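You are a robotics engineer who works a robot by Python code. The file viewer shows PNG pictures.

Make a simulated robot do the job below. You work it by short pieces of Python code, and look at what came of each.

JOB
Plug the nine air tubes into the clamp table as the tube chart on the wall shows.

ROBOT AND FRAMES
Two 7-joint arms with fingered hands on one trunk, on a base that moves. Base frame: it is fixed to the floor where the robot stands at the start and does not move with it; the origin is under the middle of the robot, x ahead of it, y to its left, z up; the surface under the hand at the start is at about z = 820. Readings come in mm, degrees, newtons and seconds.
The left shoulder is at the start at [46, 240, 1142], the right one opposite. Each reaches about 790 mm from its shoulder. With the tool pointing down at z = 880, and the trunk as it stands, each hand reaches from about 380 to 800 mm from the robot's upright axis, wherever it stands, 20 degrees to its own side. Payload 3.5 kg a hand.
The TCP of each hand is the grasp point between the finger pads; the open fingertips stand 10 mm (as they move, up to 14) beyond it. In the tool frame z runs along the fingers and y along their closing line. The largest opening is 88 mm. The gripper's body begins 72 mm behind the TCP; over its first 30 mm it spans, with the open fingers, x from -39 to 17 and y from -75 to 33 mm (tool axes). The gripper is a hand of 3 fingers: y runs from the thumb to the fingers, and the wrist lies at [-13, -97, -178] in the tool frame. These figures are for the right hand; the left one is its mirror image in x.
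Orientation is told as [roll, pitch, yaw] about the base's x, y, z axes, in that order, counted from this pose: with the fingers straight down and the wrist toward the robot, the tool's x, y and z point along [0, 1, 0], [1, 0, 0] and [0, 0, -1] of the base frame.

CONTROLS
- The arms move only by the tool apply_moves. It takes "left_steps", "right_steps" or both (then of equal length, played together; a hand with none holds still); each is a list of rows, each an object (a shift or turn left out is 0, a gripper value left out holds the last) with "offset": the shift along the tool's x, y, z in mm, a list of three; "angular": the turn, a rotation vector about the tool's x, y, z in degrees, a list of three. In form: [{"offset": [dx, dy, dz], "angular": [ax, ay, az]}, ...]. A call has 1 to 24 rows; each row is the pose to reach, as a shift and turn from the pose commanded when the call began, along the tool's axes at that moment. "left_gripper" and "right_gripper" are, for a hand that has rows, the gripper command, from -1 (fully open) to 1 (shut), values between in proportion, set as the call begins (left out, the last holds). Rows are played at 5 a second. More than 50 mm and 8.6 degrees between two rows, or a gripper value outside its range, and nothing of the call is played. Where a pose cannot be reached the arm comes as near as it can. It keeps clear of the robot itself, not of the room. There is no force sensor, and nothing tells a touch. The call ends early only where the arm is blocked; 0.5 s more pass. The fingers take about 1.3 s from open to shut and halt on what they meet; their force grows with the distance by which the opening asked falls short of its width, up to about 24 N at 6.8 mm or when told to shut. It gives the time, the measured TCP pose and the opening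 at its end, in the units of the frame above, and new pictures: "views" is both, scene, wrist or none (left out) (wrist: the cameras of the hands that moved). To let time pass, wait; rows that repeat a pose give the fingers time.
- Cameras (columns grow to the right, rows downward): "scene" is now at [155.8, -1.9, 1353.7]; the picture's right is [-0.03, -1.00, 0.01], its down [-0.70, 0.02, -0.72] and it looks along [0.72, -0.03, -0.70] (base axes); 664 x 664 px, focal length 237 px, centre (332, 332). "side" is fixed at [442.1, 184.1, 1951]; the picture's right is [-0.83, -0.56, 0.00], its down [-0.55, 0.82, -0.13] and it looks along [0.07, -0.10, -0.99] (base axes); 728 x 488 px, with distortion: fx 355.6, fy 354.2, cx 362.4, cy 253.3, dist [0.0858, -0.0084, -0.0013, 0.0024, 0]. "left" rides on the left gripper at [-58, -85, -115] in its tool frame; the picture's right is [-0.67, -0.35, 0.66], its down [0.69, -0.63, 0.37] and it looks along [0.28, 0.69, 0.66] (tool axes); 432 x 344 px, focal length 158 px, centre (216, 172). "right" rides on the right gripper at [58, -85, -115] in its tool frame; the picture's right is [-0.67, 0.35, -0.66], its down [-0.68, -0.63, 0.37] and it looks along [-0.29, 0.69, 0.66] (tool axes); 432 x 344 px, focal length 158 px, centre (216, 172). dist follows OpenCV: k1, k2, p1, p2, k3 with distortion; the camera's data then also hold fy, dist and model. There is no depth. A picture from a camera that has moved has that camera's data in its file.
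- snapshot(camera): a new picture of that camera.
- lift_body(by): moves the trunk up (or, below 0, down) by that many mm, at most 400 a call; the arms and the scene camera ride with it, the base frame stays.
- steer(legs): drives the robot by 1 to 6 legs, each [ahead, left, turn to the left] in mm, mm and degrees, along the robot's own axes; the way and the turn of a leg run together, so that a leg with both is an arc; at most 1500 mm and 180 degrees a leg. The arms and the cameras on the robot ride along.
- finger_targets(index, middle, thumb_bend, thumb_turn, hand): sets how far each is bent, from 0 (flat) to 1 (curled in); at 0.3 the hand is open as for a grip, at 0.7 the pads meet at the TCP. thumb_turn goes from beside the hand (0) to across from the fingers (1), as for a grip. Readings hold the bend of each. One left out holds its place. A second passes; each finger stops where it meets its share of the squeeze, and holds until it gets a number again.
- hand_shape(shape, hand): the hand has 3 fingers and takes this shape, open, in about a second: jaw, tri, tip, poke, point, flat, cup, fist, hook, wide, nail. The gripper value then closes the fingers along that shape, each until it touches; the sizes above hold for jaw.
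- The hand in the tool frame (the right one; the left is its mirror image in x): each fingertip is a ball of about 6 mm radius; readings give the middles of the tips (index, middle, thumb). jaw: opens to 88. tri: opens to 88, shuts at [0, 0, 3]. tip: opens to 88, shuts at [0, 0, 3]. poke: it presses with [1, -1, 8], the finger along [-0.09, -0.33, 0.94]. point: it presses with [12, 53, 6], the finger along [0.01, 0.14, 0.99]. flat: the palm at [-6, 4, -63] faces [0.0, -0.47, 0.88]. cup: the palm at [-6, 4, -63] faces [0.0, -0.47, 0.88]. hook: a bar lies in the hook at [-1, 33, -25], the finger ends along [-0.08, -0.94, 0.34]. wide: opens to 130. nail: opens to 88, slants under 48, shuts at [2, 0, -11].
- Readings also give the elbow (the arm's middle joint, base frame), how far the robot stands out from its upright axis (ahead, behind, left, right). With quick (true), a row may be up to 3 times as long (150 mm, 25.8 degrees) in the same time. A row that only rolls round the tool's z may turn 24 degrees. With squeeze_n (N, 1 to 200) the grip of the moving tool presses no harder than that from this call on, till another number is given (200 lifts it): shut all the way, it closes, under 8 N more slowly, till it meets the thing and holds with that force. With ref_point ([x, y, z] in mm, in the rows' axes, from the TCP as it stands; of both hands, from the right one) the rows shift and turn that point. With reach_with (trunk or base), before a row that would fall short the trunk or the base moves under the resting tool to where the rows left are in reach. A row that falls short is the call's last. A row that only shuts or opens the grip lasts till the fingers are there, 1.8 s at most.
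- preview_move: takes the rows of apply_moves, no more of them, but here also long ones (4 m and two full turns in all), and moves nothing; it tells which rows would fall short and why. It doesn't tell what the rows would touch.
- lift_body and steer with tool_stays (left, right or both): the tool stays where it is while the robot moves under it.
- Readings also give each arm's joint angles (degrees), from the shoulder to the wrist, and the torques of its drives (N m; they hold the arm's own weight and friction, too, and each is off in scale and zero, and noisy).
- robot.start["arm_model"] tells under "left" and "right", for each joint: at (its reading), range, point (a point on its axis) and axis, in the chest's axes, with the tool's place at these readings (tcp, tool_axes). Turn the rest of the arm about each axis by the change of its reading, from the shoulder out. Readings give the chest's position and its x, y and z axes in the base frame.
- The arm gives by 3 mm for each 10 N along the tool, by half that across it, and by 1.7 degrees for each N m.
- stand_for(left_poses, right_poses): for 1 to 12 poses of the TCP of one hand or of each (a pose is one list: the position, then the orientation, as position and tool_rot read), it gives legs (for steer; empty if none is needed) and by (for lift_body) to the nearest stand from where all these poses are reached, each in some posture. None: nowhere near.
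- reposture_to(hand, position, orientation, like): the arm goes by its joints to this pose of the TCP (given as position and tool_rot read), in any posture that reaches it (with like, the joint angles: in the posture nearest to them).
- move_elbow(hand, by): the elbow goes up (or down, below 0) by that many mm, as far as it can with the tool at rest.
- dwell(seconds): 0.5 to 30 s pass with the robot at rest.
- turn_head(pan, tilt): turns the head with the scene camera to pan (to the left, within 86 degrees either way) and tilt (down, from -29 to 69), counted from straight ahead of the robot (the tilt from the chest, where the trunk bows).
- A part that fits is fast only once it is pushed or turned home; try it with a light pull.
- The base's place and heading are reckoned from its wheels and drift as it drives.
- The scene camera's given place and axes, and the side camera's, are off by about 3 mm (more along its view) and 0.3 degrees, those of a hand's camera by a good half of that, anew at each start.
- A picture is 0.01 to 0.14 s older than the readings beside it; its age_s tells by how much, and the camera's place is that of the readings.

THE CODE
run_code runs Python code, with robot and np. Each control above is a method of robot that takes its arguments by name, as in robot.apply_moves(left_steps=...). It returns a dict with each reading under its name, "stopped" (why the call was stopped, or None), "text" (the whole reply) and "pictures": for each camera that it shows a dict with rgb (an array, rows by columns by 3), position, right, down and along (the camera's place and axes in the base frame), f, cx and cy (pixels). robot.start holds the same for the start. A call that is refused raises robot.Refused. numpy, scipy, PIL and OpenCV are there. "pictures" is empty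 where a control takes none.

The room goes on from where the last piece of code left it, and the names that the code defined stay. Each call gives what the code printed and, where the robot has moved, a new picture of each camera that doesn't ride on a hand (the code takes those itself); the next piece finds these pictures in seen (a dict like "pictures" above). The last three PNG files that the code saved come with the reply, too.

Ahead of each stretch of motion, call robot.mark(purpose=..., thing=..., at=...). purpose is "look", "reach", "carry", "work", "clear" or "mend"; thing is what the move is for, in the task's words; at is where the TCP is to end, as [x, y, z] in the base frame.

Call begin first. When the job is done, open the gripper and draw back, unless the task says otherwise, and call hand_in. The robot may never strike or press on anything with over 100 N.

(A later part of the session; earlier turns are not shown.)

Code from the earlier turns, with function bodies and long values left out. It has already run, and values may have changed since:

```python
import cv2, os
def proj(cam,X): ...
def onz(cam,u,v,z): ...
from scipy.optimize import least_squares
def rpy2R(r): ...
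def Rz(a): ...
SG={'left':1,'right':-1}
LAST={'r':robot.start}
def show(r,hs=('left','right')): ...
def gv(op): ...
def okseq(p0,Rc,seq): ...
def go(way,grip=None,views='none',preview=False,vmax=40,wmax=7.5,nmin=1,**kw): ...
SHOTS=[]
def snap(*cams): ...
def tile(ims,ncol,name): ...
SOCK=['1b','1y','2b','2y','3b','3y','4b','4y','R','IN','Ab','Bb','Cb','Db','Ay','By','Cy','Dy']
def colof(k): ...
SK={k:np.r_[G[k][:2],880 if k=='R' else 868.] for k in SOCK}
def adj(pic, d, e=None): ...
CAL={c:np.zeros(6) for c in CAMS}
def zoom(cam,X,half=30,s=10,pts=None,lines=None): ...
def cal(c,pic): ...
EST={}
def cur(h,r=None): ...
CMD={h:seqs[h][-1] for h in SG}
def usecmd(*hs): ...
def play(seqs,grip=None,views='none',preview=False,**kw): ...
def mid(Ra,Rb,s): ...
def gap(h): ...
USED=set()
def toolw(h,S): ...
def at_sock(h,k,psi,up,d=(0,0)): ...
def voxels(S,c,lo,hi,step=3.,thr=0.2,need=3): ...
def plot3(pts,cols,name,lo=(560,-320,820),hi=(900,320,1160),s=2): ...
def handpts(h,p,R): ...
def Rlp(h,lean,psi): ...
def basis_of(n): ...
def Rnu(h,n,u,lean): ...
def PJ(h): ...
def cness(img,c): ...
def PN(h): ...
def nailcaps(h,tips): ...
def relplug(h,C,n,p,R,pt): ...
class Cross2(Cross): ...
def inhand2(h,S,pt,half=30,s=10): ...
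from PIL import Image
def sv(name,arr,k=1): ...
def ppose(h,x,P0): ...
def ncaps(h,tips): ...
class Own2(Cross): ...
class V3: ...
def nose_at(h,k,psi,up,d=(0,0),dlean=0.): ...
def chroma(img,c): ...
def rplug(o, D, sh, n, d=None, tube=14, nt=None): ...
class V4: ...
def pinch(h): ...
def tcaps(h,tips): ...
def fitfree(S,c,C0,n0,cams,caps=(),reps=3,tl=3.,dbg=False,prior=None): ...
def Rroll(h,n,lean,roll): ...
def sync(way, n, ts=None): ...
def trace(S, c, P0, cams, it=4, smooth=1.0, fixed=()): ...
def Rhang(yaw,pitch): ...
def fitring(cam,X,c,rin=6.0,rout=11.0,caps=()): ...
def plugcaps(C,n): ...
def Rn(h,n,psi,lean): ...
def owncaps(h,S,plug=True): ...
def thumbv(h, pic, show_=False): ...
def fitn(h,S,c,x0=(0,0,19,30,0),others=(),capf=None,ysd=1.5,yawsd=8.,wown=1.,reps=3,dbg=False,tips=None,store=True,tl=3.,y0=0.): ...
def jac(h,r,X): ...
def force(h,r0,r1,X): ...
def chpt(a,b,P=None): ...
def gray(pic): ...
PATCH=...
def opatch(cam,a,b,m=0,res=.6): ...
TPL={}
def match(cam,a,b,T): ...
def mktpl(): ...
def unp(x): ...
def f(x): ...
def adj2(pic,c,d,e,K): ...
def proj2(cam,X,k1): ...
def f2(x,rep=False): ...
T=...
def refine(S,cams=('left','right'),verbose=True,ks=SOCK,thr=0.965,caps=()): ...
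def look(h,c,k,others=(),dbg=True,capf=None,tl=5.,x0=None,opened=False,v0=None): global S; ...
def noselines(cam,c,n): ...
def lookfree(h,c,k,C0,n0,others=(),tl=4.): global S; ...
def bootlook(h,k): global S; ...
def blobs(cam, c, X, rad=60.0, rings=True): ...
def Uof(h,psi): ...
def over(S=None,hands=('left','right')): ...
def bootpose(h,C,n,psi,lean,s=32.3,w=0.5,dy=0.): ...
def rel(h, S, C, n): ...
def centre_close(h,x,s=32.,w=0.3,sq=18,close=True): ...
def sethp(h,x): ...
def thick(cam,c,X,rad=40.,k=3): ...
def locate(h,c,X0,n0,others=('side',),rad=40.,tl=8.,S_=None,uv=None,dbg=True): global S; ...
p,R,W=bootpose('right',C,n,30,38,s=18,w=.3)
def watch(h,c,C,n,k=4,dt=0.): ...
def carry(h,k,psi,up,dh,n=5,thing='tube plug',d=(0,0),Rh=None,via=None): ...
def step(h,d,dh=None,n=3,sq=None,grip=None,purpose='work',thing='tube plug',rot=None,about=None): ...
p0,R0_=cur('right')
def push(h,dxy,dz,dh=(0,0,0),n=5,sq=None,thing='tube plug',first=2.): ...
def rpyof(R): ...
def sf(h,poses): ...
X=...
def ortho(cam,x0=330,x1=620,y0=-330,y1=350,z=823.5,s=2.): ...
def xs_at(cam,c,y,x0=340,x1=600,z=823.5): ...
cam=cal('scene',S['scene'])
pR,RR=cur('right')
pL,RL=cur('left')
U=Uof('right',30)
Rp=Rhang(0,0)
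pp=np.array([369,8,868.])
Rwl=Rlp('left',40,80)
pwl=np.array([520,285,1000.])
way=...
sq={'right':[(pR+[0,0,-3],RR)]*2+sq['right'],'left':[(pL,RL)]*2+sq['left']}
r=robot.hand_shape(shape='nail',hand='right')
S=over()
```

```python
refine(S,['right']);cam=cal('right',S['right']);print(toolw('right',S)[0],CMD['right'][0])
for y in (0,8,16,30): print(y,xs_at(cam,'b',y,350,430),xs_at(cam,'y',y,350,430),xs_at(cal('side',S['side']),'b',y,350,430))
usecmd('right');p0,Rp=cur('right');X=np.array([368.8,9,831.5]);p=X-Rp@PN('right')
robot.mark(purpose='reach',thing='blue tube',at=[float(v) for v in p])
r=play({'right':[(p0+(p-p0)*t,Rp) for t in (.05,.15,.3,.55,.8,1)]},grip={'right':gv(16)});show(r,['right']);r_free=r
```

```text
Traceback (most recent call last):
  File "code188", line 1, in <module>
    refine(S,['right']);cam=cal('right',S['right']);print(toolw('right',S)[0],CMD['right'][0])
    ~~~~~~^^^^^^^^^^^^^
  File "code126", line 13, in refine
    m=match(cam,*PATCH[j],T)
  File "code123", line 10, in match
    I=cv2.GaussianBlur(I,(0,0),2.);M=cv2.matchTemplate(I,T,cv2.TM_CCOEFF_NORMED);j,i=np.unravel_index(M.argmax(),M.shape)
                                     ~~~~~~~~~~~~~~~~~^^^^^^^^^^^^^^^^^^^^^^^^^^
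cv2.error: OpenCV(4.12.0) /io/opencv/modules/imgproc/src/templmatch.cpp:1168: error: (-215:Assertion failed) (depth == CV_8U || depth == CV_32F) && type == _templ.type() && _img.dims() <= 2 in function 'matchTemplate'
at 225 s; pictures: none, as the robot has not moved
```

```python
S=snap('right');refine(S,['right']);cam=cal('right',S['right']);p,R=toolw('right',S);T=p+np.array(LAST['r']['right_fingertips'])@R.T;print(T,p-CMD['right'][0])
for y in (9,16,25,35): print(y,xs_at(cam,'b',y,350,430),xs_at(cam,'y',y,350,430))
tile([zoom(cam,X,50,9,pts=[T[0],T[2],[368.8,9,823.5]])],1,'a.png')
```

```text
Traceback (most recent call last):
  File "code189", line 1, in <module>
    S=snap('right');refine(S,['right']);cam=cal('right',S['right']);p,R=toolw('right',S);T=p+np.array(LAST['r']['right_fingertips'])@R.T;print(T,p-CMD['right'][0])
                    ~~~~~~^^^^^^^^^^^^^
  File "code126", line 13, in refine
    m=match(cam,*PATCH[j],T)
  File "code123", line 10, in match
    I=cv2.GaussianBlur(I,(0,0),2.);M=cv2.matchTemplate(I,T,cv2.TM_CCOEFF_NORMED);j,i=np.unravel_index(M.argmax(),M.shape)
                                     ~~~~~~~~~~~~~~~~~^^^^^^^^^^^^^^^^^^^^^^^^^^
cv2.error: OpenCV(4.12.0) /io/opencv/modules/imgproc/src/templmatch.cpp:1168: error: (-215:Assertion failed) (depth == CV_8U || depth == CV_32F) && type == _templ.type() && _img.dims() <= 2 in function 'matchTemplate'
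at 225 s; pictures: none, as the robot has not moved
```

```python
import linecache
topview=ortho
def ortho(cam,a0,a1,b0,b1,res=.5,P=None):
    A,B=np.meshgrid(np.arange(a1,a0,-res),np.arange(b1,b0,-res));X=chpt(A,B,P);uv=proj(cam,X.reshape(-1,3)).reshape(*A.shape,2).astype(np.float32)-.5
    im=cv2.remap(gray(cam),uv[...,0],uv[...,1],cv2.INTER_CUBIC,borderValue=-1000);im[(X-cam['position'])@cam['along']<20]=-1000;return im
import re
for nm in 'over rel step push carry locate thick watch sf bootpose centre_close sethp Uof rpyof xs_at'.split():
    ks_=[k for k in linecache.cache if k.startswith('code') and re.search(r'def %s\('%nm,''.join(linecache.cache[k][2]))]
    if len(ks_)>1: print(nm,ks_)
S=snap('right','side');refine(S,['right']);cam=cal('right',S['right']);print(toolw('right',S)[0],CMD['right'][0])
for y in (0,8,16,30): print(y,xs_at(cam,'b',y,350,430),xs_at(cam,'y',y,350,430))
usecmd('right');p0,Rp=cur('right');X=np.array([368.8,9,831.5]);p=X-Rp@PN('right')
robot.mark(purpose='reach',thing='blue tube',at=[float(v) for v in p])
r=play({'right':[(p0+(p-p0)*t,Rp) for t in (.05,.15,.3,.55,.8,1)]},grip={'right':gv(16)});show(r,['right']);r_free=r
```

```text
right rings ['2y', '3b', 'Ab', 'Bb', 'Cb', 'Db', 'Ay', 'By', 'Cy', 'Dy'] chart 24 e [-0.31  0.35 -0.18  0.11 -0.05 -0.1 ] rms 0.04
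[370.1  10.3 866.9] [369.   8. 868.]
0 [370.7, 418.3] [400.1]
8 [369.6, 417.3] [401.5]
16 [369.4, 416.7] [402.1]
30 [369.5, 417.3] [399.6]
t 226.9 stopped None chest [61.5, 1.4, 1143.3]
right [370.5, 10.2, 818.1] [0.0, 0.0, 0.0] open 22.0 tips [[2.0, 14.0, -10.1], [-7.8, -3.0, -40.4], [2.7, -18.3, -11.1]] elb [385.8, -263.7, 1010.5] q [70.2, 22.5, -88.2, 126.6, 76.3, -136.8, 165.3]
at 227 s; pictures: scene, side
```

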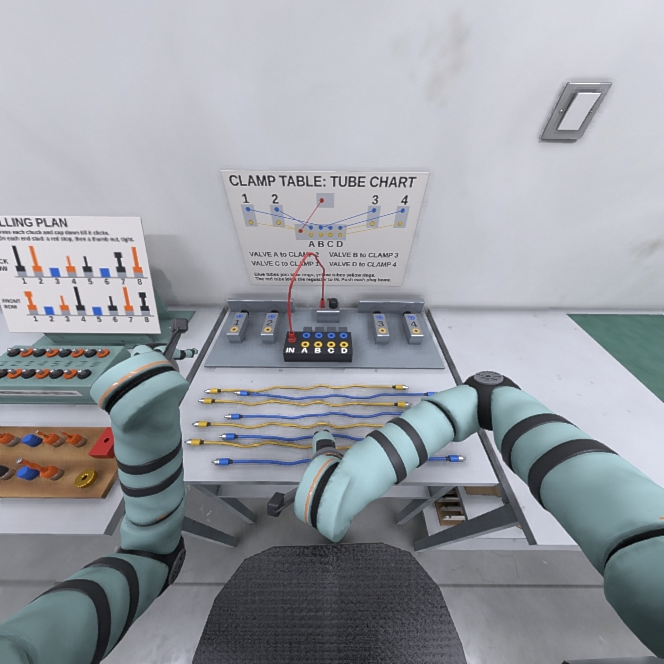

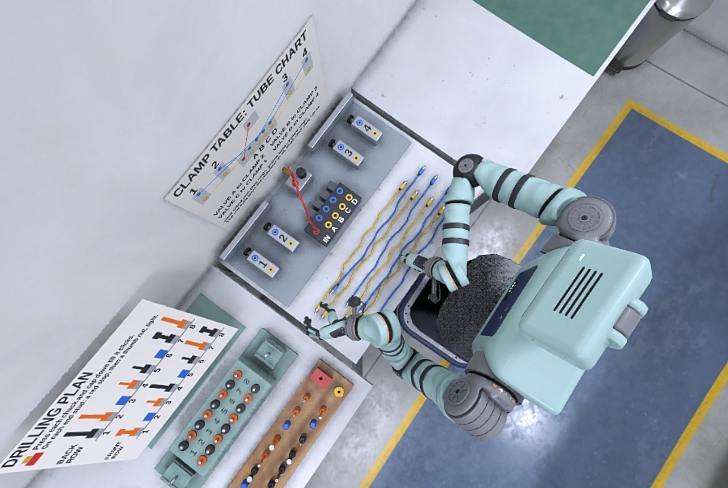

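```python
S=snap('right');refine(S,['right']);cam=cal('right',S['right']);p,R=toolw('right',S);T=p+np.array(LAST['r']['right_fingertips'])@R.T;print(T,p-CMD['right'][0])
for y in (9,16,25,35): print(y,xs_at(cam,'b',y,350,430),xs_at(cam,'y',y,350,430))
tile([zoom(cam,X,50,9,pts=[T[0],T[2],[368.8,9,823.5]])],1,'a.png')
```

```text
right rings ['2b', '2y', '3b', '3y', 'Ab', 'Bb', 'Cb', 'Db', 'Ay', 'By', 'Dy'] chart 20 e [ 0.28  1.26 -0.15  0.03 -0.06 -0.01] rms 0.07
[[383.7  12.3 829.7]
 [366.6   2.5 860. ]
 [351.4  13.  830.7]] [-0.1  2.8 -0.7]
9 [369.5] []
16 [369.2, 417.5] [402.5]
25 [369.5, 417.5] [400.8]
35 [369.4, 417.9] [398.0]
at 227 s; pictures: a.png
```

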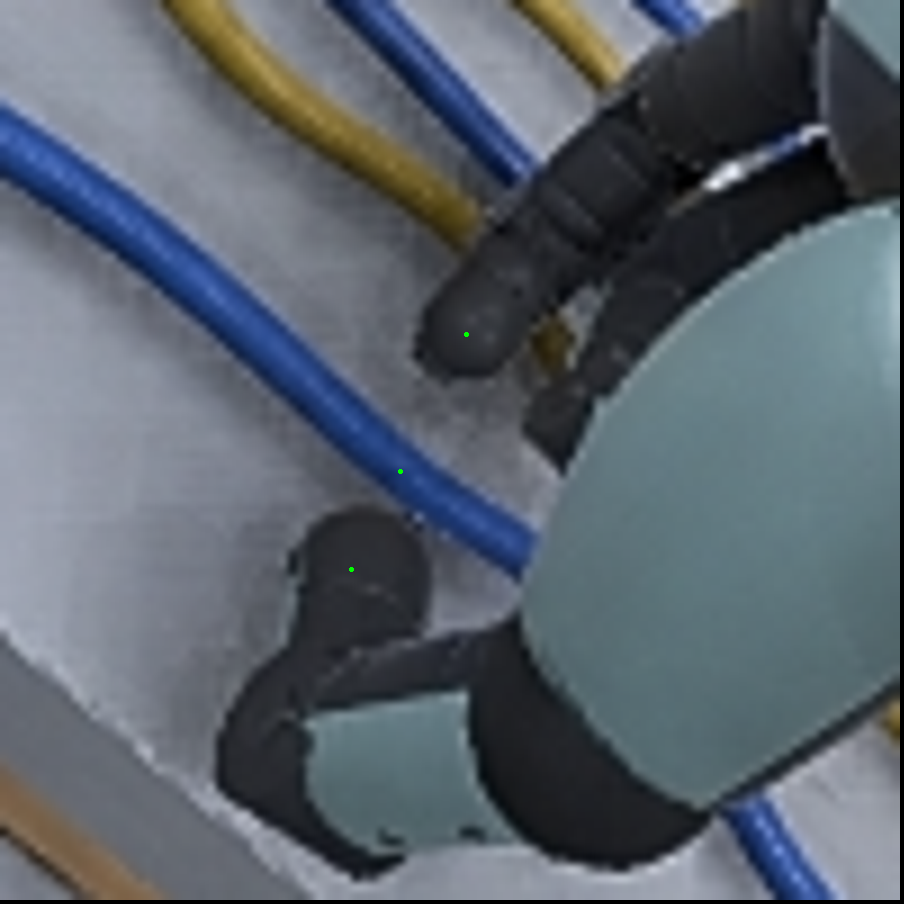

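```python
r=step('right',[-2,0,-5],n=2,purpose='reach',thing='blue tube')
r=step('right',[0,0,0],n=1,sq=5,grip=1.,purpose='reach',thing='blue tube');print(r['right_opening'],r['right_bend'])
```

```text
t 227.8 None pos [365.7, 9.1, 814.6] cmd [367.8   7.5 815.3] F [-0.6 -0.   3.2] gap 26.3 [[3.0, 12.0, -10.5], [-7.9, -3.1, -39.3], [1.8, -14.2, -12.2]]
t 228.6 None pos [366.2, 9.0, 815.6] cmd [367.8   7.5 815.3] F [1.  0.7 1.7] gap 18.0 [[3.3, 8.0, -10.6], [-7.4, -1.6, -39.0], [2.2, -9.9, -12.4]]
8.0 [0.74, 0.93, 0.5, 1.0]
at 229 s; pictures: scene, side
```

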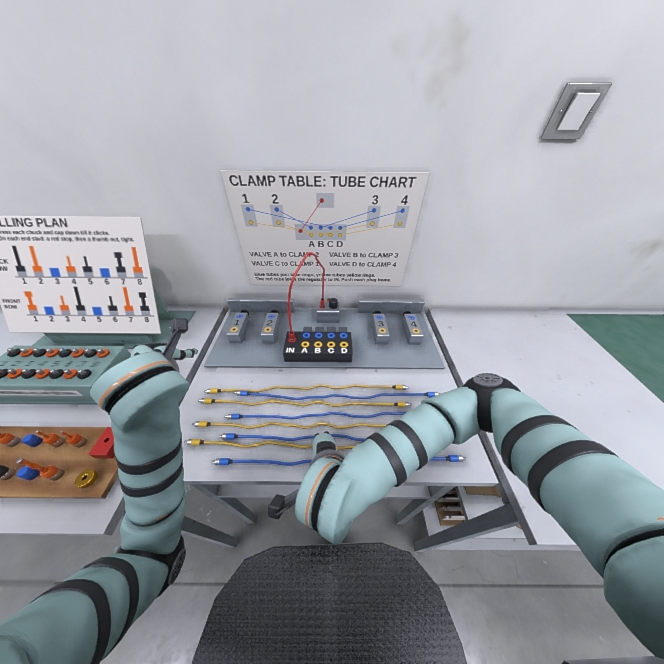

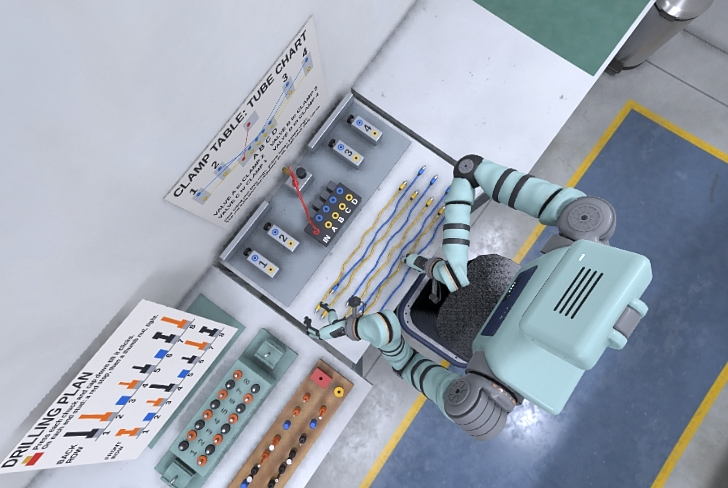

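```python
S=snap('right');refine(S,['right']);cam=cal('right',S['right']);p,R=toolw('right',S);T=p+np.array(LAST['r']['right_fingertips'])@R.T;print(T,p-CMD['right'][0])
tile([zoom(cam,X,50,9,pts=[T[0],T[2],[368.8,9,823.5]])],1,'a.png')
```

```text
right rings ['2b', '3b', '3y', '4b', 'Ab', 'Bb', 'Db', 'Ay', 'By'] chart 20 e [-0.61  0.23 -1.57  0.04  0.01  0.07] rms 0.05
[[375.6  12.6 826.3]
 [365.9   1.9 854.7]
 [357.7  11.5 828.1]] [-0.2  1.9  0.4]
at 229 s; pictures: a.png
```

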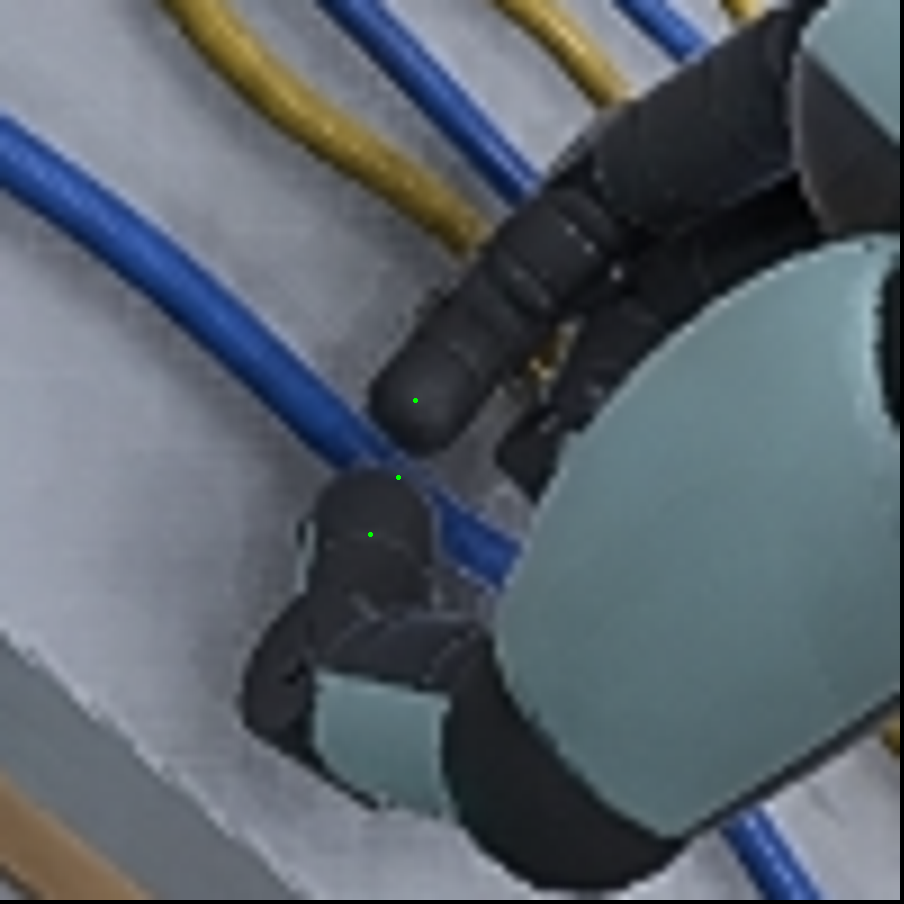

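```python
usecmd('right');p0,Rp=cur('right')
robot.mark(purpose='carry',thing='blue tube',at=[float(v) for v in p0+[0,0,28]])
r=play({'right':[(p0+[0,0,z],Rp) for z in (0,4,12,20,28)]});print(r['right_opening'],r['right_bend'],r['right_fingertips'],gap('right'))
S=snap('right');refine(S,['right']);cam=cal('right',S['right']);p,R=toolw('right',S);T=p+np.array(LAST['r']['right_fingertips'])@R.T;print(T,p-CMD['right'][0])
tile([zoom(cam,T[0],60,7,pts=[T[0],T[2]])],1,'a.png')
```

```text
0.9 [0.75, 1.0, 0.51, 1.0] [[3.2, 6.7, -10.4], [-6.5, -2.5, -47.4], [2.2, -8.9, -10.7]] 15.6
right rings ['2b', '2y', '3b', '3y', 'Ab', 'Bb', 'Cb', 'Db', 'Ay', 'By', 'Cy', 'Dy'] chart 20 e [ 0.18  1.07  0.71 -0.   -0.07 -0.03] rms 0.05
[[374.5  12.2 851.9]
 [365.2   2.4 888.9]
 [358.9  11.2 852.2]] [ 0.   1.5 -1.8]
at 232 s; pictures: scene, side, a.png
```

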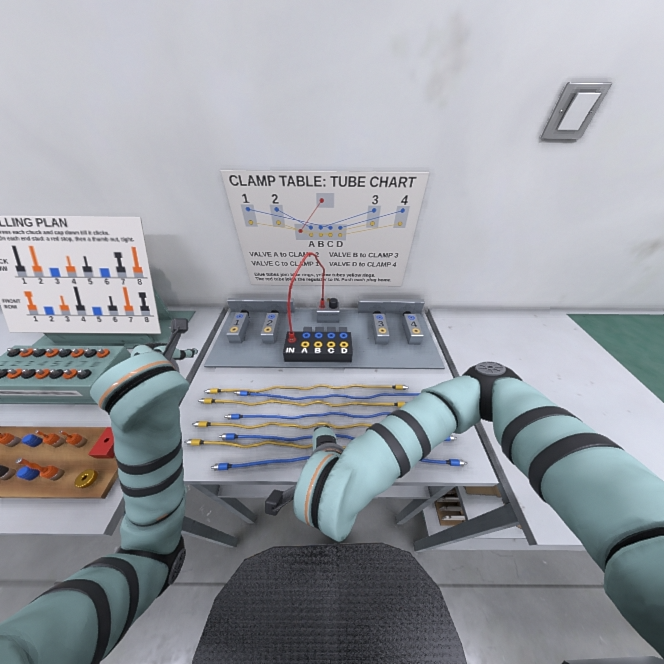

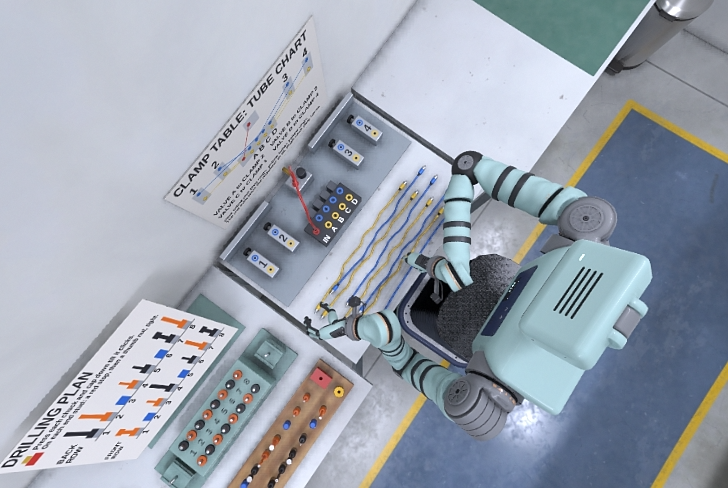

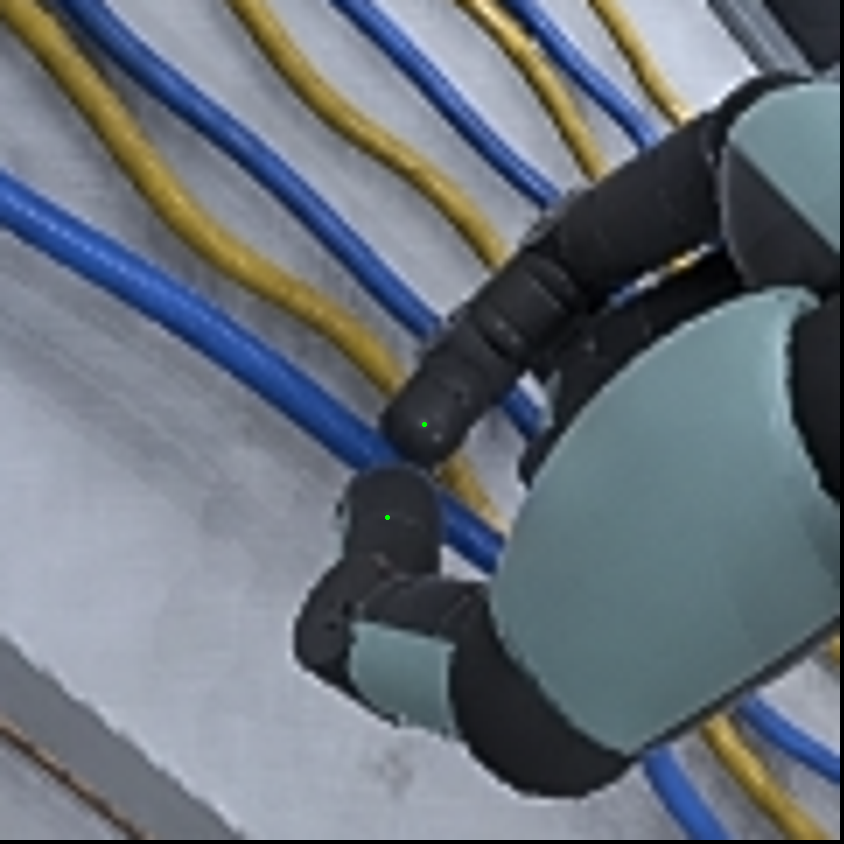

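```python
def tubev(h,pic,c):
    # image rows of the tube either side of the fingertips (own camera)
    Y=chroma(np.asarray(pic['rgb']),c).astype(float);out=[]
    for u in ((205,212,232) if h=='right' else (226,219,199)):
        col=Y[170:225,u-1:u+2].mean(1);w=np.clip(col-.5*col.max(),0,None);k=col.argmax();w[np.abs(np.arange(len(w))-k)>6]=0;out.append(round(float(170+w@np.arange(len(w))/max(w.sum(),1e-6)),2))
    return out
print(proj(cam,T[0]),proj(cam,T[2]),tubev('right',S['right'],'b'));i0=zoom(cam,T[0],30,12,pts=[T[0],T[2]])
usecmd('right');p0,Rp=cur('right');p1=p0+[8,0,85];R1=Rhang(0,12)
robot.mark(purpose='carry',thing='blue tube',at=[float(v) for v in p1])
r=go({'right':[(p1,R1)]},vmax=15);print(r['right_opening'],r['right_bend'],r['right_fingertips'],gap('right'))
S=snap('right');cam=cal('right',S['right']);p,R=toolw('right',S);T=p+np.array(LAST['r']['right_fingertips'])@R.T;print(tubev('right',S['right'],'b'))
tile([i0,zoom(cam,T[0],30,12,pts=[T[0],T[2]])],2,'a.png')
```

```text
[[216.6 191.6]] [[211.3 205. ]] [192.36, 172.14, 189.51]
0.9 [0.75, 1.0, 0.51, 1.0] [[3.2, 6.7, -10.4], [-6.5, -2.5, -47.4], [2.2, -8.9, -10.7]] 15.6
[190.21, 195.36, 189.41]
at 235 s; pictures: scene, side, a.png
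```

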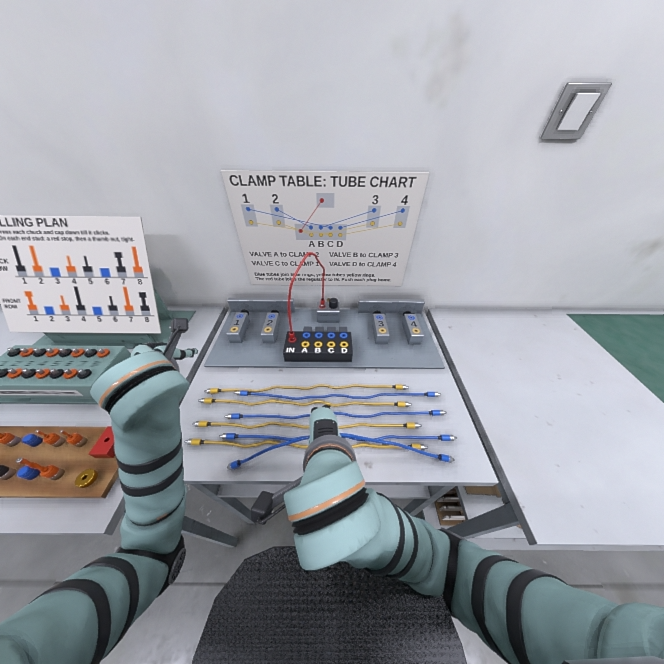

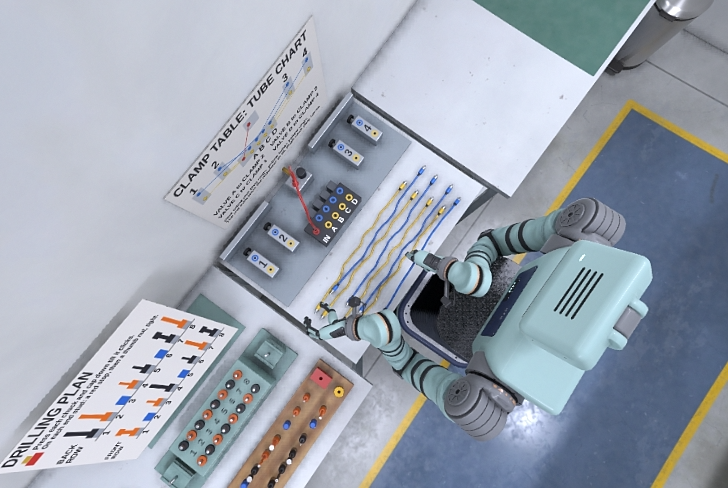

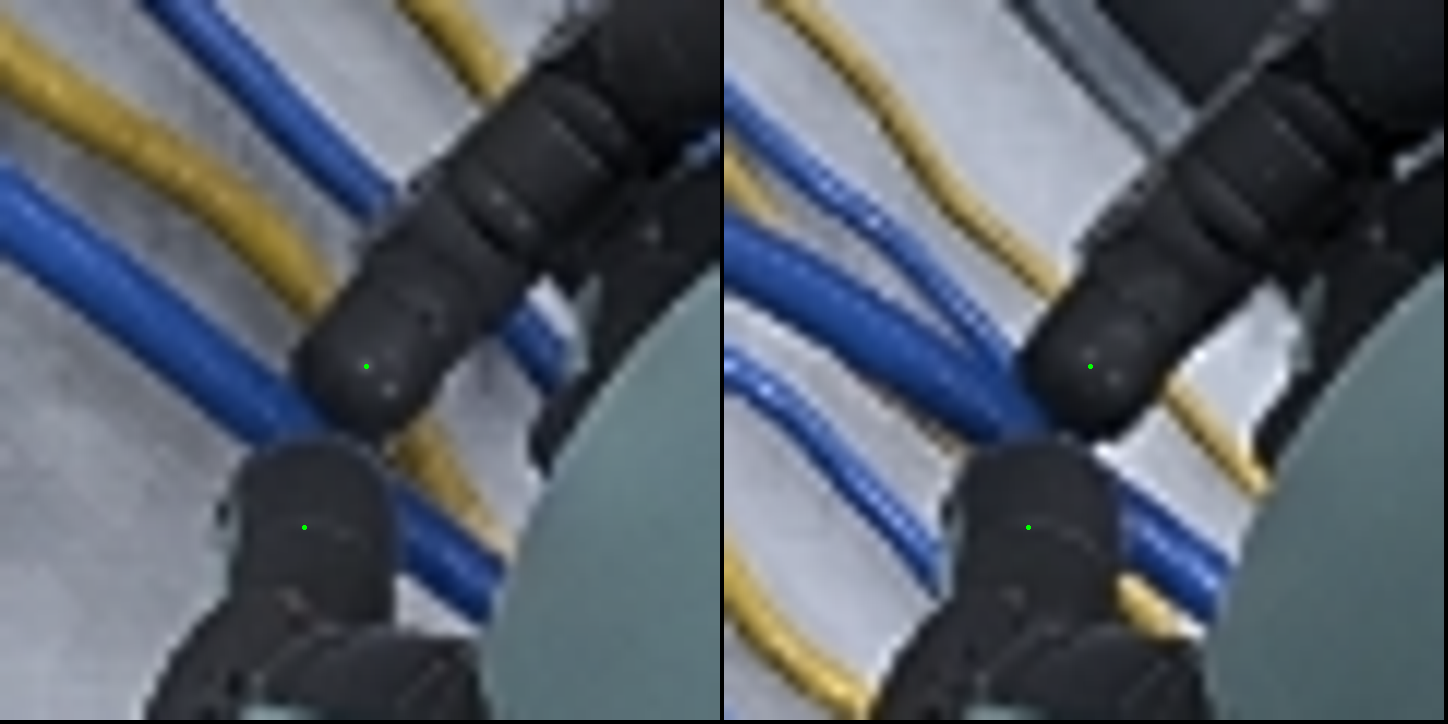

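```python
show(LAST['r'],['right']);S=snap('scene','side','right','left')
def arch0(k1,k2,H=175,b=0.):
    A=SK[k1]+[0,0,34];B=SK[k2]+[0,0,34];d=B-A;t=np.linspace(0,np.pi,15)
    return np.array([A+d*(.5-.5*np.cos(a))-b*d/np.linalg.norm(d)*np.sin(2*a)+[0,0,H*np.sin(a)**.8] for a in t])
P,sn=trace(S,'r',arch0('IN','R',170),['scene','side','right'],it=5,fixed=(0,-1));ARCH={'red':P}
print(P[::2].round(0).tolist());print(np.linalg.norm(np.diff(P,axis=0),axis=1).sum())
tile([zoom(cal(c,S[c]),P[len(P)//3],60,5,lines=[(P,(0,255,0))]) for c in('scene','side','right')],3,'a.png')
usecmd('right')
for X_,yw in(([690,155,1110],0),([690,155,1110],-15),([745,95,1070],-15),([690,90,1110],0),([760,185,1060],0),([760,185,1060],15)):
    R_=Rhang(yw,12);print(X_,yw,go({'right':[(np.array([420,20,1080.]),Rhang(0,12)),(np.array(X_)-R_@PN('right'),R_)]},preview=True)['text'][:330].split('\n')[0])
```

```text
t 234.6 stopped None chest [61.6, 1.6, 1143.6]
right [374.2, 9.8, 926.2] [-0.1, -11.8, 0.0] open 0.9 tips [[3.2, 6.7, -10.4], [-6.5, -2.5, -47.4], [2.2, -8.9, -10.7]] elb [198.6, -180.8, 858.2] q [25.8, -5.0, -55.7, 135.2, 38.0, -165.1, 113.3]
[[673.0, 94.0, 903.0], [673.0, 93.0, 940.0], [676.0, 92.0, 974.0], [679.0, 89.0, 1003.0], [684.0, 84.0, 1027.0], [691.0, 77.0, 1047.0], [704.0, 68.0, 1062.0], [718.0, 58.0, 1074.0], [731.0, 47.0, 1085.0], [743.0, 38.0, 1091.0], [756.0, 29.0, 1086.0], [770.0, 22.0, 1072.0], [784.0, 15.0, 1052.0], [797.0, 7.0, 1031.0], [805.0, 3.0, 1008.0], [808.0, 3.0, 981.0], [808.0, 5.0, 950.0], [809.0, 6.0, 913.0]]
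436.9414303434525
[690, 155, 1110] 0 right hand would fall short: row 1, 2, 3, 4, 5, 6, 7, 8, 9, 10, 11, 12, 13, 14 (row 1: the arm would meet the robot's body; short by 23.0 mm and 0.0 degrees; another posture of the arm reaches the last pose; with reach_with the robot looks for a place from which the rows are in reach)
[690, 155, 1110] -15 right hand would fall short: row 1, 2, 3, 4, 5, 6, 7, 8, 9, 10, 11, 12, 13, 14 (row 1: the arm would meet the robot's body; short by 22.0 mm and 0.0 degrees; no clear posture reaches the last pose from here; it does with the base 100.0 mm ahead and 0.0 to the left; it does with the tool turned by [28.0, -8.0, 6.0] degrees about 
[745, 95, 1070] -15 right hand would fall short: row 1, 2, 3, 4, 5, 6, 7, 8, 9, 10, 11, 12, 13, 15 (row 1: the arm would meet the robot's body; short by 23.0 mm and 0.0 degrees; no clear posture reaches the last pose from here; it does with the base 100.0 mm ahead and 0.0 to the left; it does with the tool turned by [28.0, -8.0, 6.0] degrees about 
[690, 90, 1110] 0 right hand would fall short: row 1, 2, 3, 4, 5, 6, 7, 8, 9, 10, 11, 12, 13 (row 1: the arm would meet the robot's body; short by 23.0 mm and 0.0 degrees; another posture of the arm reaches the last pose; with reach_with the robot looks for a place from which the rows are in reach)
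[760, 185, 1060] 0 right hand would fall short: row 1, 2, 3, 4, 5, 6, 7, 8, 9, 10, 11, 12, 13, 14, 15, 16, 17 (row 1: the arm would meet the robot's body; short by 21.0 mm and 0.0 degrees; no clear posture reaches the last pose from here; it does with the base 71.0 mm ahead and 71.0 to the left and the trunk moved by -150.0; with reach_with the ro
[760, 185, 1060] 15 right hand would fall short: row 1, 2, 3, 4, 5, 6, 7, 8, 9, 10, 11, 12, 16, 17 (row 1: the arm would meet the robot's body; short by 22.0 mm and 0.0 degrees; no clear posture reaches the last pose from here; it does with the base 71.0 mm ahead and 71.0 to the left; with reach_with the robot looks for a place from which the rows
at 235 s; pictures: scene, side, a.png
```

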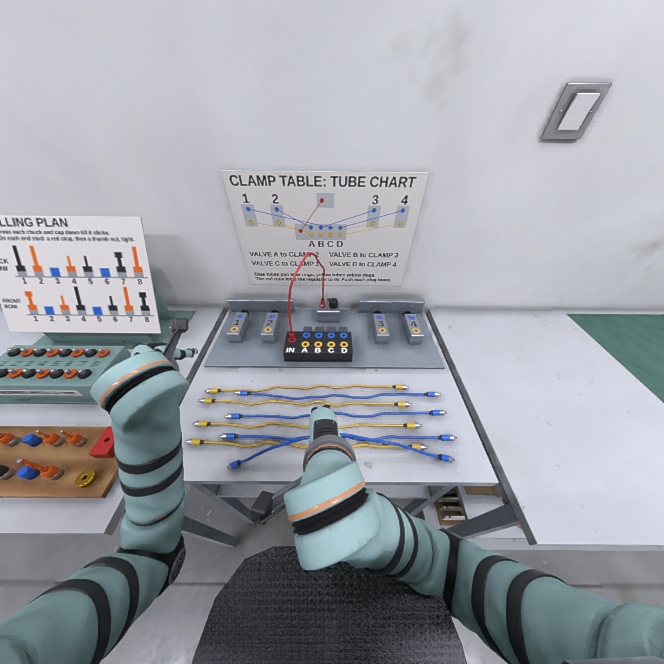

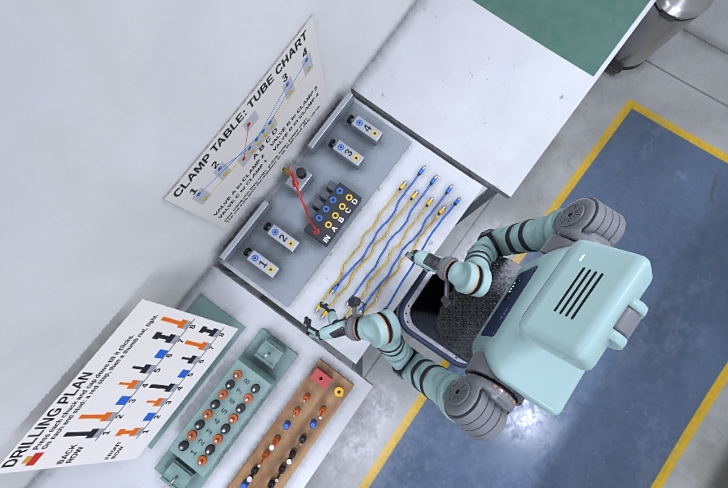

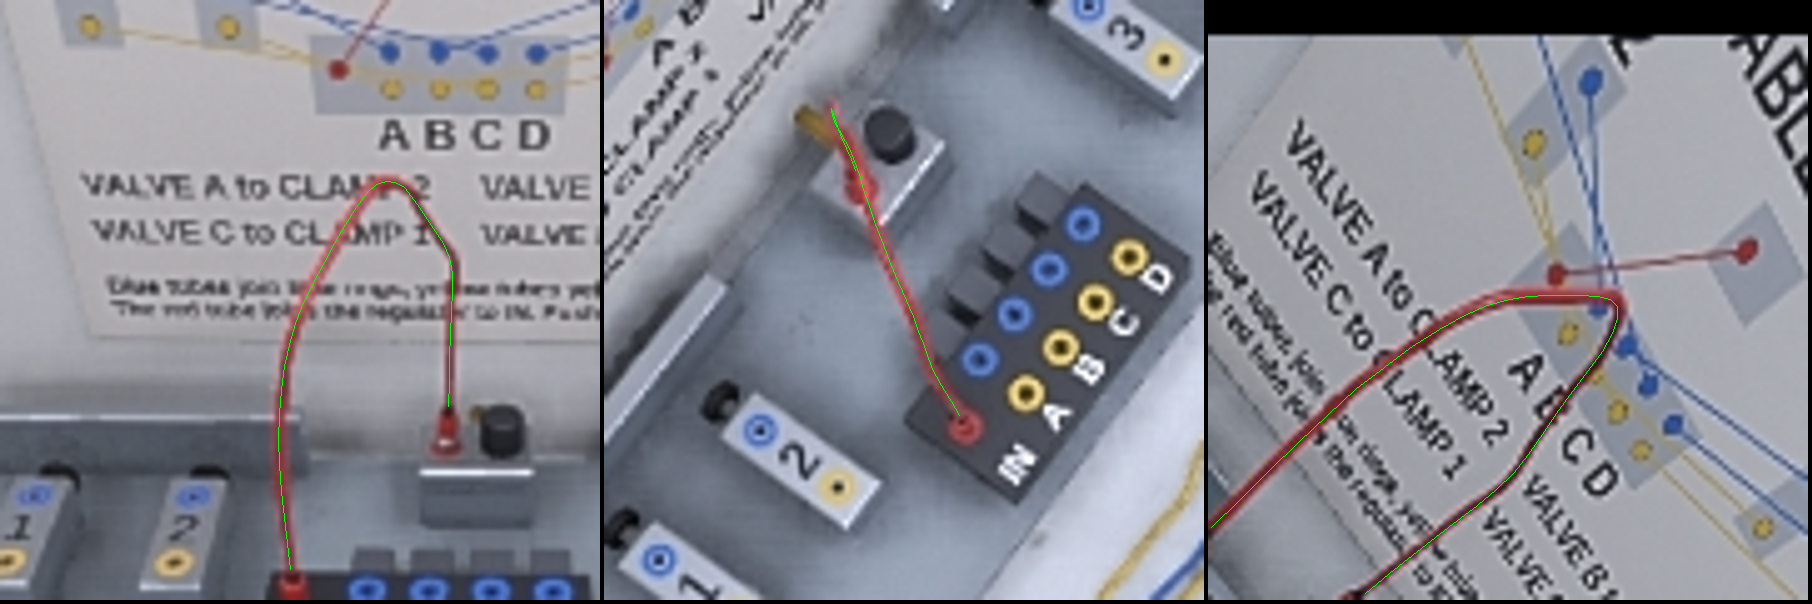

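```python
sc=cal('scene',S['scene']);sd_=cal('side',S['side'])
I=Image.fromarray(np.asarray(S['scene']['rgb'])).crop((0,400,664,664)).resize((1660,660),Image.BICUBIC);I.save('a.png')
I=Image.fromarray(np.asarray(S['side']['rgb'])).crop((250,220,560,488)).resize((1240,1072),Image.BICUBIC);I.save('b.png')
print(onz(sd_,370,385,820),onz(sd_,352,368,820),onz(sd_,300,470,820))
print(robot.start['text'][:1500])
```

```text
[273.3 388.9 820. ] [346.6 378.9 820. ] [312.6 696.5 820. ]
time_s: 0.0
left_position: [329.6, 475.7, 1094.3]
left_tool_rot: [0.0, -0.1, 0.0]
left_opening: 87.4
left_shape: jaw
left_bend: [0.3, 0.3, 0.3, 0.97]
left_fingertips: [[-4.3, 49.0, 2.4], [9.6, 49.5, 3.0], [0.7, -50.1, 0.9]]
left_joint angles: [-21.0, 76.1, 64.1, 121.8, 124.1, -109.2, 50.8]
left_joint torques: [1.09, 10.15, 4.02, 0.84, -0.22, 0.25, -0.19]
left_elbow: [6.3, 537.7, 1103.5]
right_position: [469.4, -232.7, 1167.6]
right_tool_rot: [-0.1, 0.1, 0.0]
right_opening: 87.8
right_shape: jaw
right_bend: [0.3, 0.3, 0.3, 0.97]
right_fingertips: [[5.2, 48.6, 2.0], [-8.6, 49.1, 2.1], [-0.1, -50.0, 1.0]]
right_joint angles: [91.7, 80.9, -44.3, 118.3, 121.5, -114.1, 96.6]
right_joint torques: [9.46, 2.96, 4.87, -1.69, -0.3, 0.07, 0.02]
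right_elbow: [239.8, -477.4, 1234.6]
trunk travel left (down, up): [-221.0, 234.0]
robot x, y, heading: [1.6, -3.8, -0.2]
stands out: [533.0, 230.0, 597.0, 543.0]
chest position: [17.4, -0.3, 1143.1]
chest axes: [[0.9892, -0.0001, -0.1465], [0.0, 1.0, -0.0006], [0.1465, 0.0006, 0.9892]]
head pan, tilt: [-1.8, 35.6]
at 235 s; pictures: a.png, b.png
```

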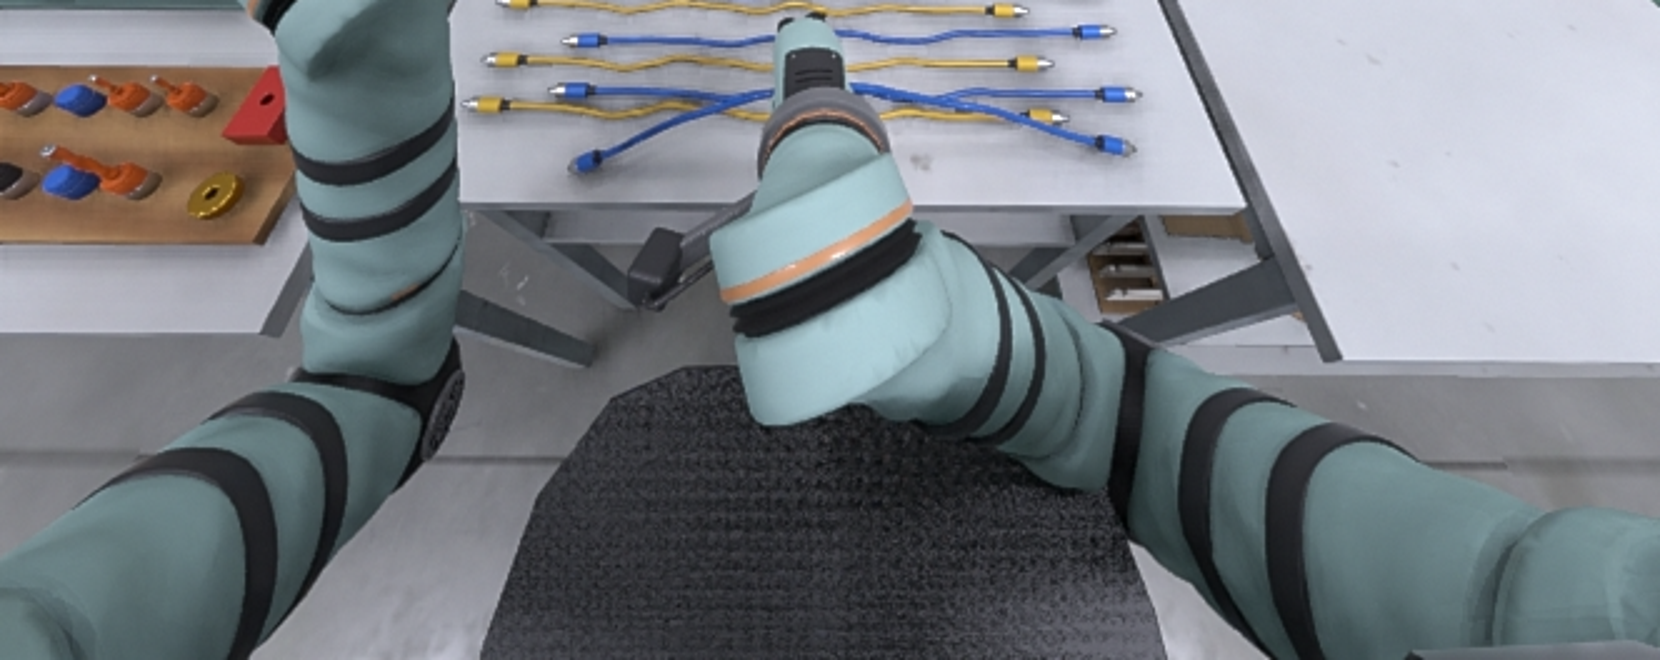

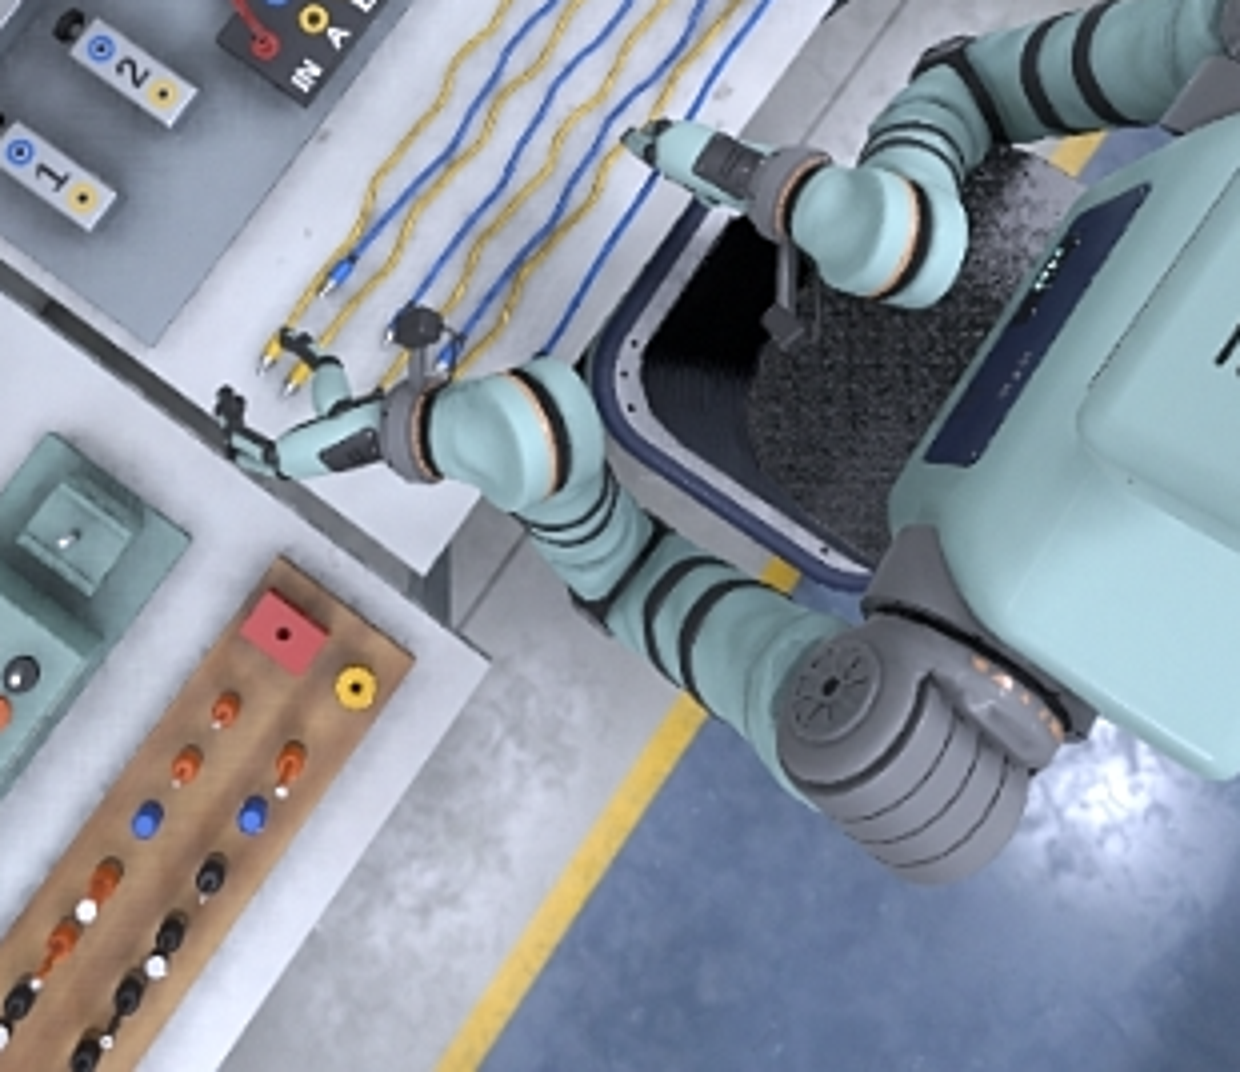

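```python
for uv in((590,365),(592,345),(637,308)): print('foot',onz(sc,uv[0]/2.5,400+uv[1]/2.5,0).round(0))
print('nb corner',onz(sc,262/2.5,400+333/2.5,820).round(0),onz(sd_,250+492/4,220+662/4,820).round(0))
print('own edge',onz(sc,900/2.5,400+205/2.5,820).round(0),onz(sd_,250+425/4,220+575/4,820).round(0))
for z in(100,200,300,400):
    print(z,[onz(sd_,250+u/4,220+v/4,z)[:2].round(0).tolist() for u,v in((585,385),(610,480),(700,548),(690,205),(600,325))])
print('belly',[onz(sd_,250+750/4,220+410/4,z)[:2].round(0).tolist() for z in(600,700,800,900)],[onz(sc,740/2.5,400+365/2.5,z)[:2].round(0).tolist() for z in(600,700,800,900)])
print(LAST['r']['text'].split('stands out')[1][:60])
```

```text
foot [306. 392.   0.]
foot [332. 396.   0.]
foot [380. 328.   0.]
nb corner [265. 383. 820.] [265. 385. 820.]
own edge [328. -63. 820.] [343. 361. 820.]
100 [[243.0, 163.0], [152.0, 245.0], [14.0, 251.0], [258.0, -107.0], [269.0, 89.0]]
200 [[254.0, 165.0], [167.0, 242.0], [37.0, 247.0], [268.0, -91.0], [278.0, 94.0]]
300 [[264.0, 166.0], [183.0, 238.0], [60.0, 244.0], [277.0, -75.0], [287.0, 99.0]]
400 [[275.0, 167.0], [199.0, 235.0], [83.0, 240.0], [287.0, -60.0], [297.0, 104.0]]
belly [[158.0, 102.0], [179.0, 108.0], [199.0, 114.0], [220.0, 120.0]] [[254.0, 77.0], [247.0, 67.0], [240.0, 57.0], [232.0, 46.0]]
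: [495.0, 250.0, 346.0, 304.0]
chest position: [61.6, 1.6, 1
at 235 s; pictures: none, as the robot has not moved
```

```python
TF={'x':np.zeros(3)};OO=np.array([700.,0,0])
def tfp(p,x=None):
    x=TF['x'] if x is None else x;return OO+Rz(x[2])@(np.array(p,float)-OO)+[x[0],x[1],0]
def tfpic(raw,x=None):
    x=TF['x'] if x is None else x;q=dict(raw);q['position']=tfp(raw['position'],x)
    for k in('right','down','along'): q[k]=Rz(x[2])@np.array(raw[k],float)
    return q
def cur(h,r=None):
    if r is None and h in EST and EST[h][0] is LAST['r']: return EST[h][1].copy(),EST[h][2].copy()
    r=r or LAST['r']; return tfp(r[h+'_position']),Rz(TF['x'][2])@rpy2R(r[h+'_tool_rot'])
RAW={}
def snap(*cams):
    out={}
    for c in cams:
        r=robot.snapshot(camera=c);RAW[c]=r['pictures'][c];pic=RAW[c] if c=='side' else tfpic(RAW[c]);out[c]=pic
        SHOTS.append(dict(cam=c,pic=pic,r={k:v for k,v in LAST['r'].items() if k not in('pictures','text')}))
    return out
def reloc(cams=('scene','left','right')):
    snap(*cams);x=TF['x'].copy()
    for ps in range(3):
        ob=[]
        for c in cams:
            cam=adj(tfpic(RAW[c],x),CAL[c])
            for k in SOCK:
                if k in USED: continue
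                f=fitring(cam,SK[k],colof(k))
                if f and f['cc']>.95 and f['amp']>25 and np.linalg.norm(f['uv']-proj(cam,SK[k])[0])<(4,2,1)[ps]: ob.append((c,SK[k],f['uv']))
            if c in SG and ps:
                for j,T_ in TPL.items():
                    m=match(cam,*PATCH[j],T_)
                    if m: ob.append((c,chpt(*PATCH[j]),m[0]))
        if len(ob)<3: print('reloc: too few marks');break
        def res(y):
            C_={c:adj(tfpic(RAW[c],y),CAL[c]) for c in cams}
            return np.r_[np.concatenate([proj(C_[c],X_)[0]-u for c,X_,u in ob])/.3,(y-TF['x'])/[8,8,.6]]
        s=least_squares(res,x,loss='soft_l1');x=s.x
    print('TF',x.round(2),{c:sum(o[0]==c for o in ob) for c in cams},'rms px',(np.sqrt((s.fun[:-3]**2).mean())*.3).round(2));TF['x']=x
    EST.clear()
    for h in SG: CMD[h]=cur(h)
def basepose():
    b=LAST['r']['robot x, y, heading'];return tfp([b[0],b[1],0])[:2],b[2]+TF['x'][2]
def drive(x,y,hd,**kw):
    # one arc leg to the stand (x,y,heading)
    b,h0=basepose();d=Rz(-(h0+hd)/2)@np.array([x-b[0],y-b[1],0]);a=np.radians(hd-h0)/2;k=a/np.sin(a) if abs(a)>1e-4 else 1
    r=robot.steer(legs=[[float(d[0]*k),float(d[1]*k),float(hd-h0)]],**kw);LAST['r']=r;EST.clear();print(r['stopped'],r['time_s'],r['robot x, y, heading']);return r
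reloc()
robot.mark(purpose='carry',thing='blue tube',at=[float(v) for v in CMD['right'][0]])
r=drive(-95,50,0,tool_stays='right');show(r)
```

```text
TF [-0.1 -0.5 -0.1] {'scene': 16, 'left': 4, 'right': 37} rms px 0.15
None 238.2 [-91.2, 49.2, 0.2]
t 238.2 stopped None chest [-74.1, 47.6, 1143.7]
left [382.9, 335.8, 999.7] [-49.7, 0.0, 80.2] open 39.0 tips [[-5.2, 25.6, 3.1], [9.2, 26.6, 3.4], [0.4, -27.2, 2.6]] elb [81.5, 317.1, 862.6] q [25.3, 7.8, -1.4, 140.1, 19.7, -134.6, 135.7]
right [377.1, 7.6, 925.5] [-0.1, -11.8, 0.3] open 0.9 tips [[3.2, 6.7, -10.4], [-6.5, -2.5, -47.4], [2.2, -8.9, -10.7]] elb [167.4, -226.5, 914.2] q [44.0, 16.0, -39.2, 123.2, 48.3, -136.3, 102.5]
at 238 s; pictures: scene, side
```

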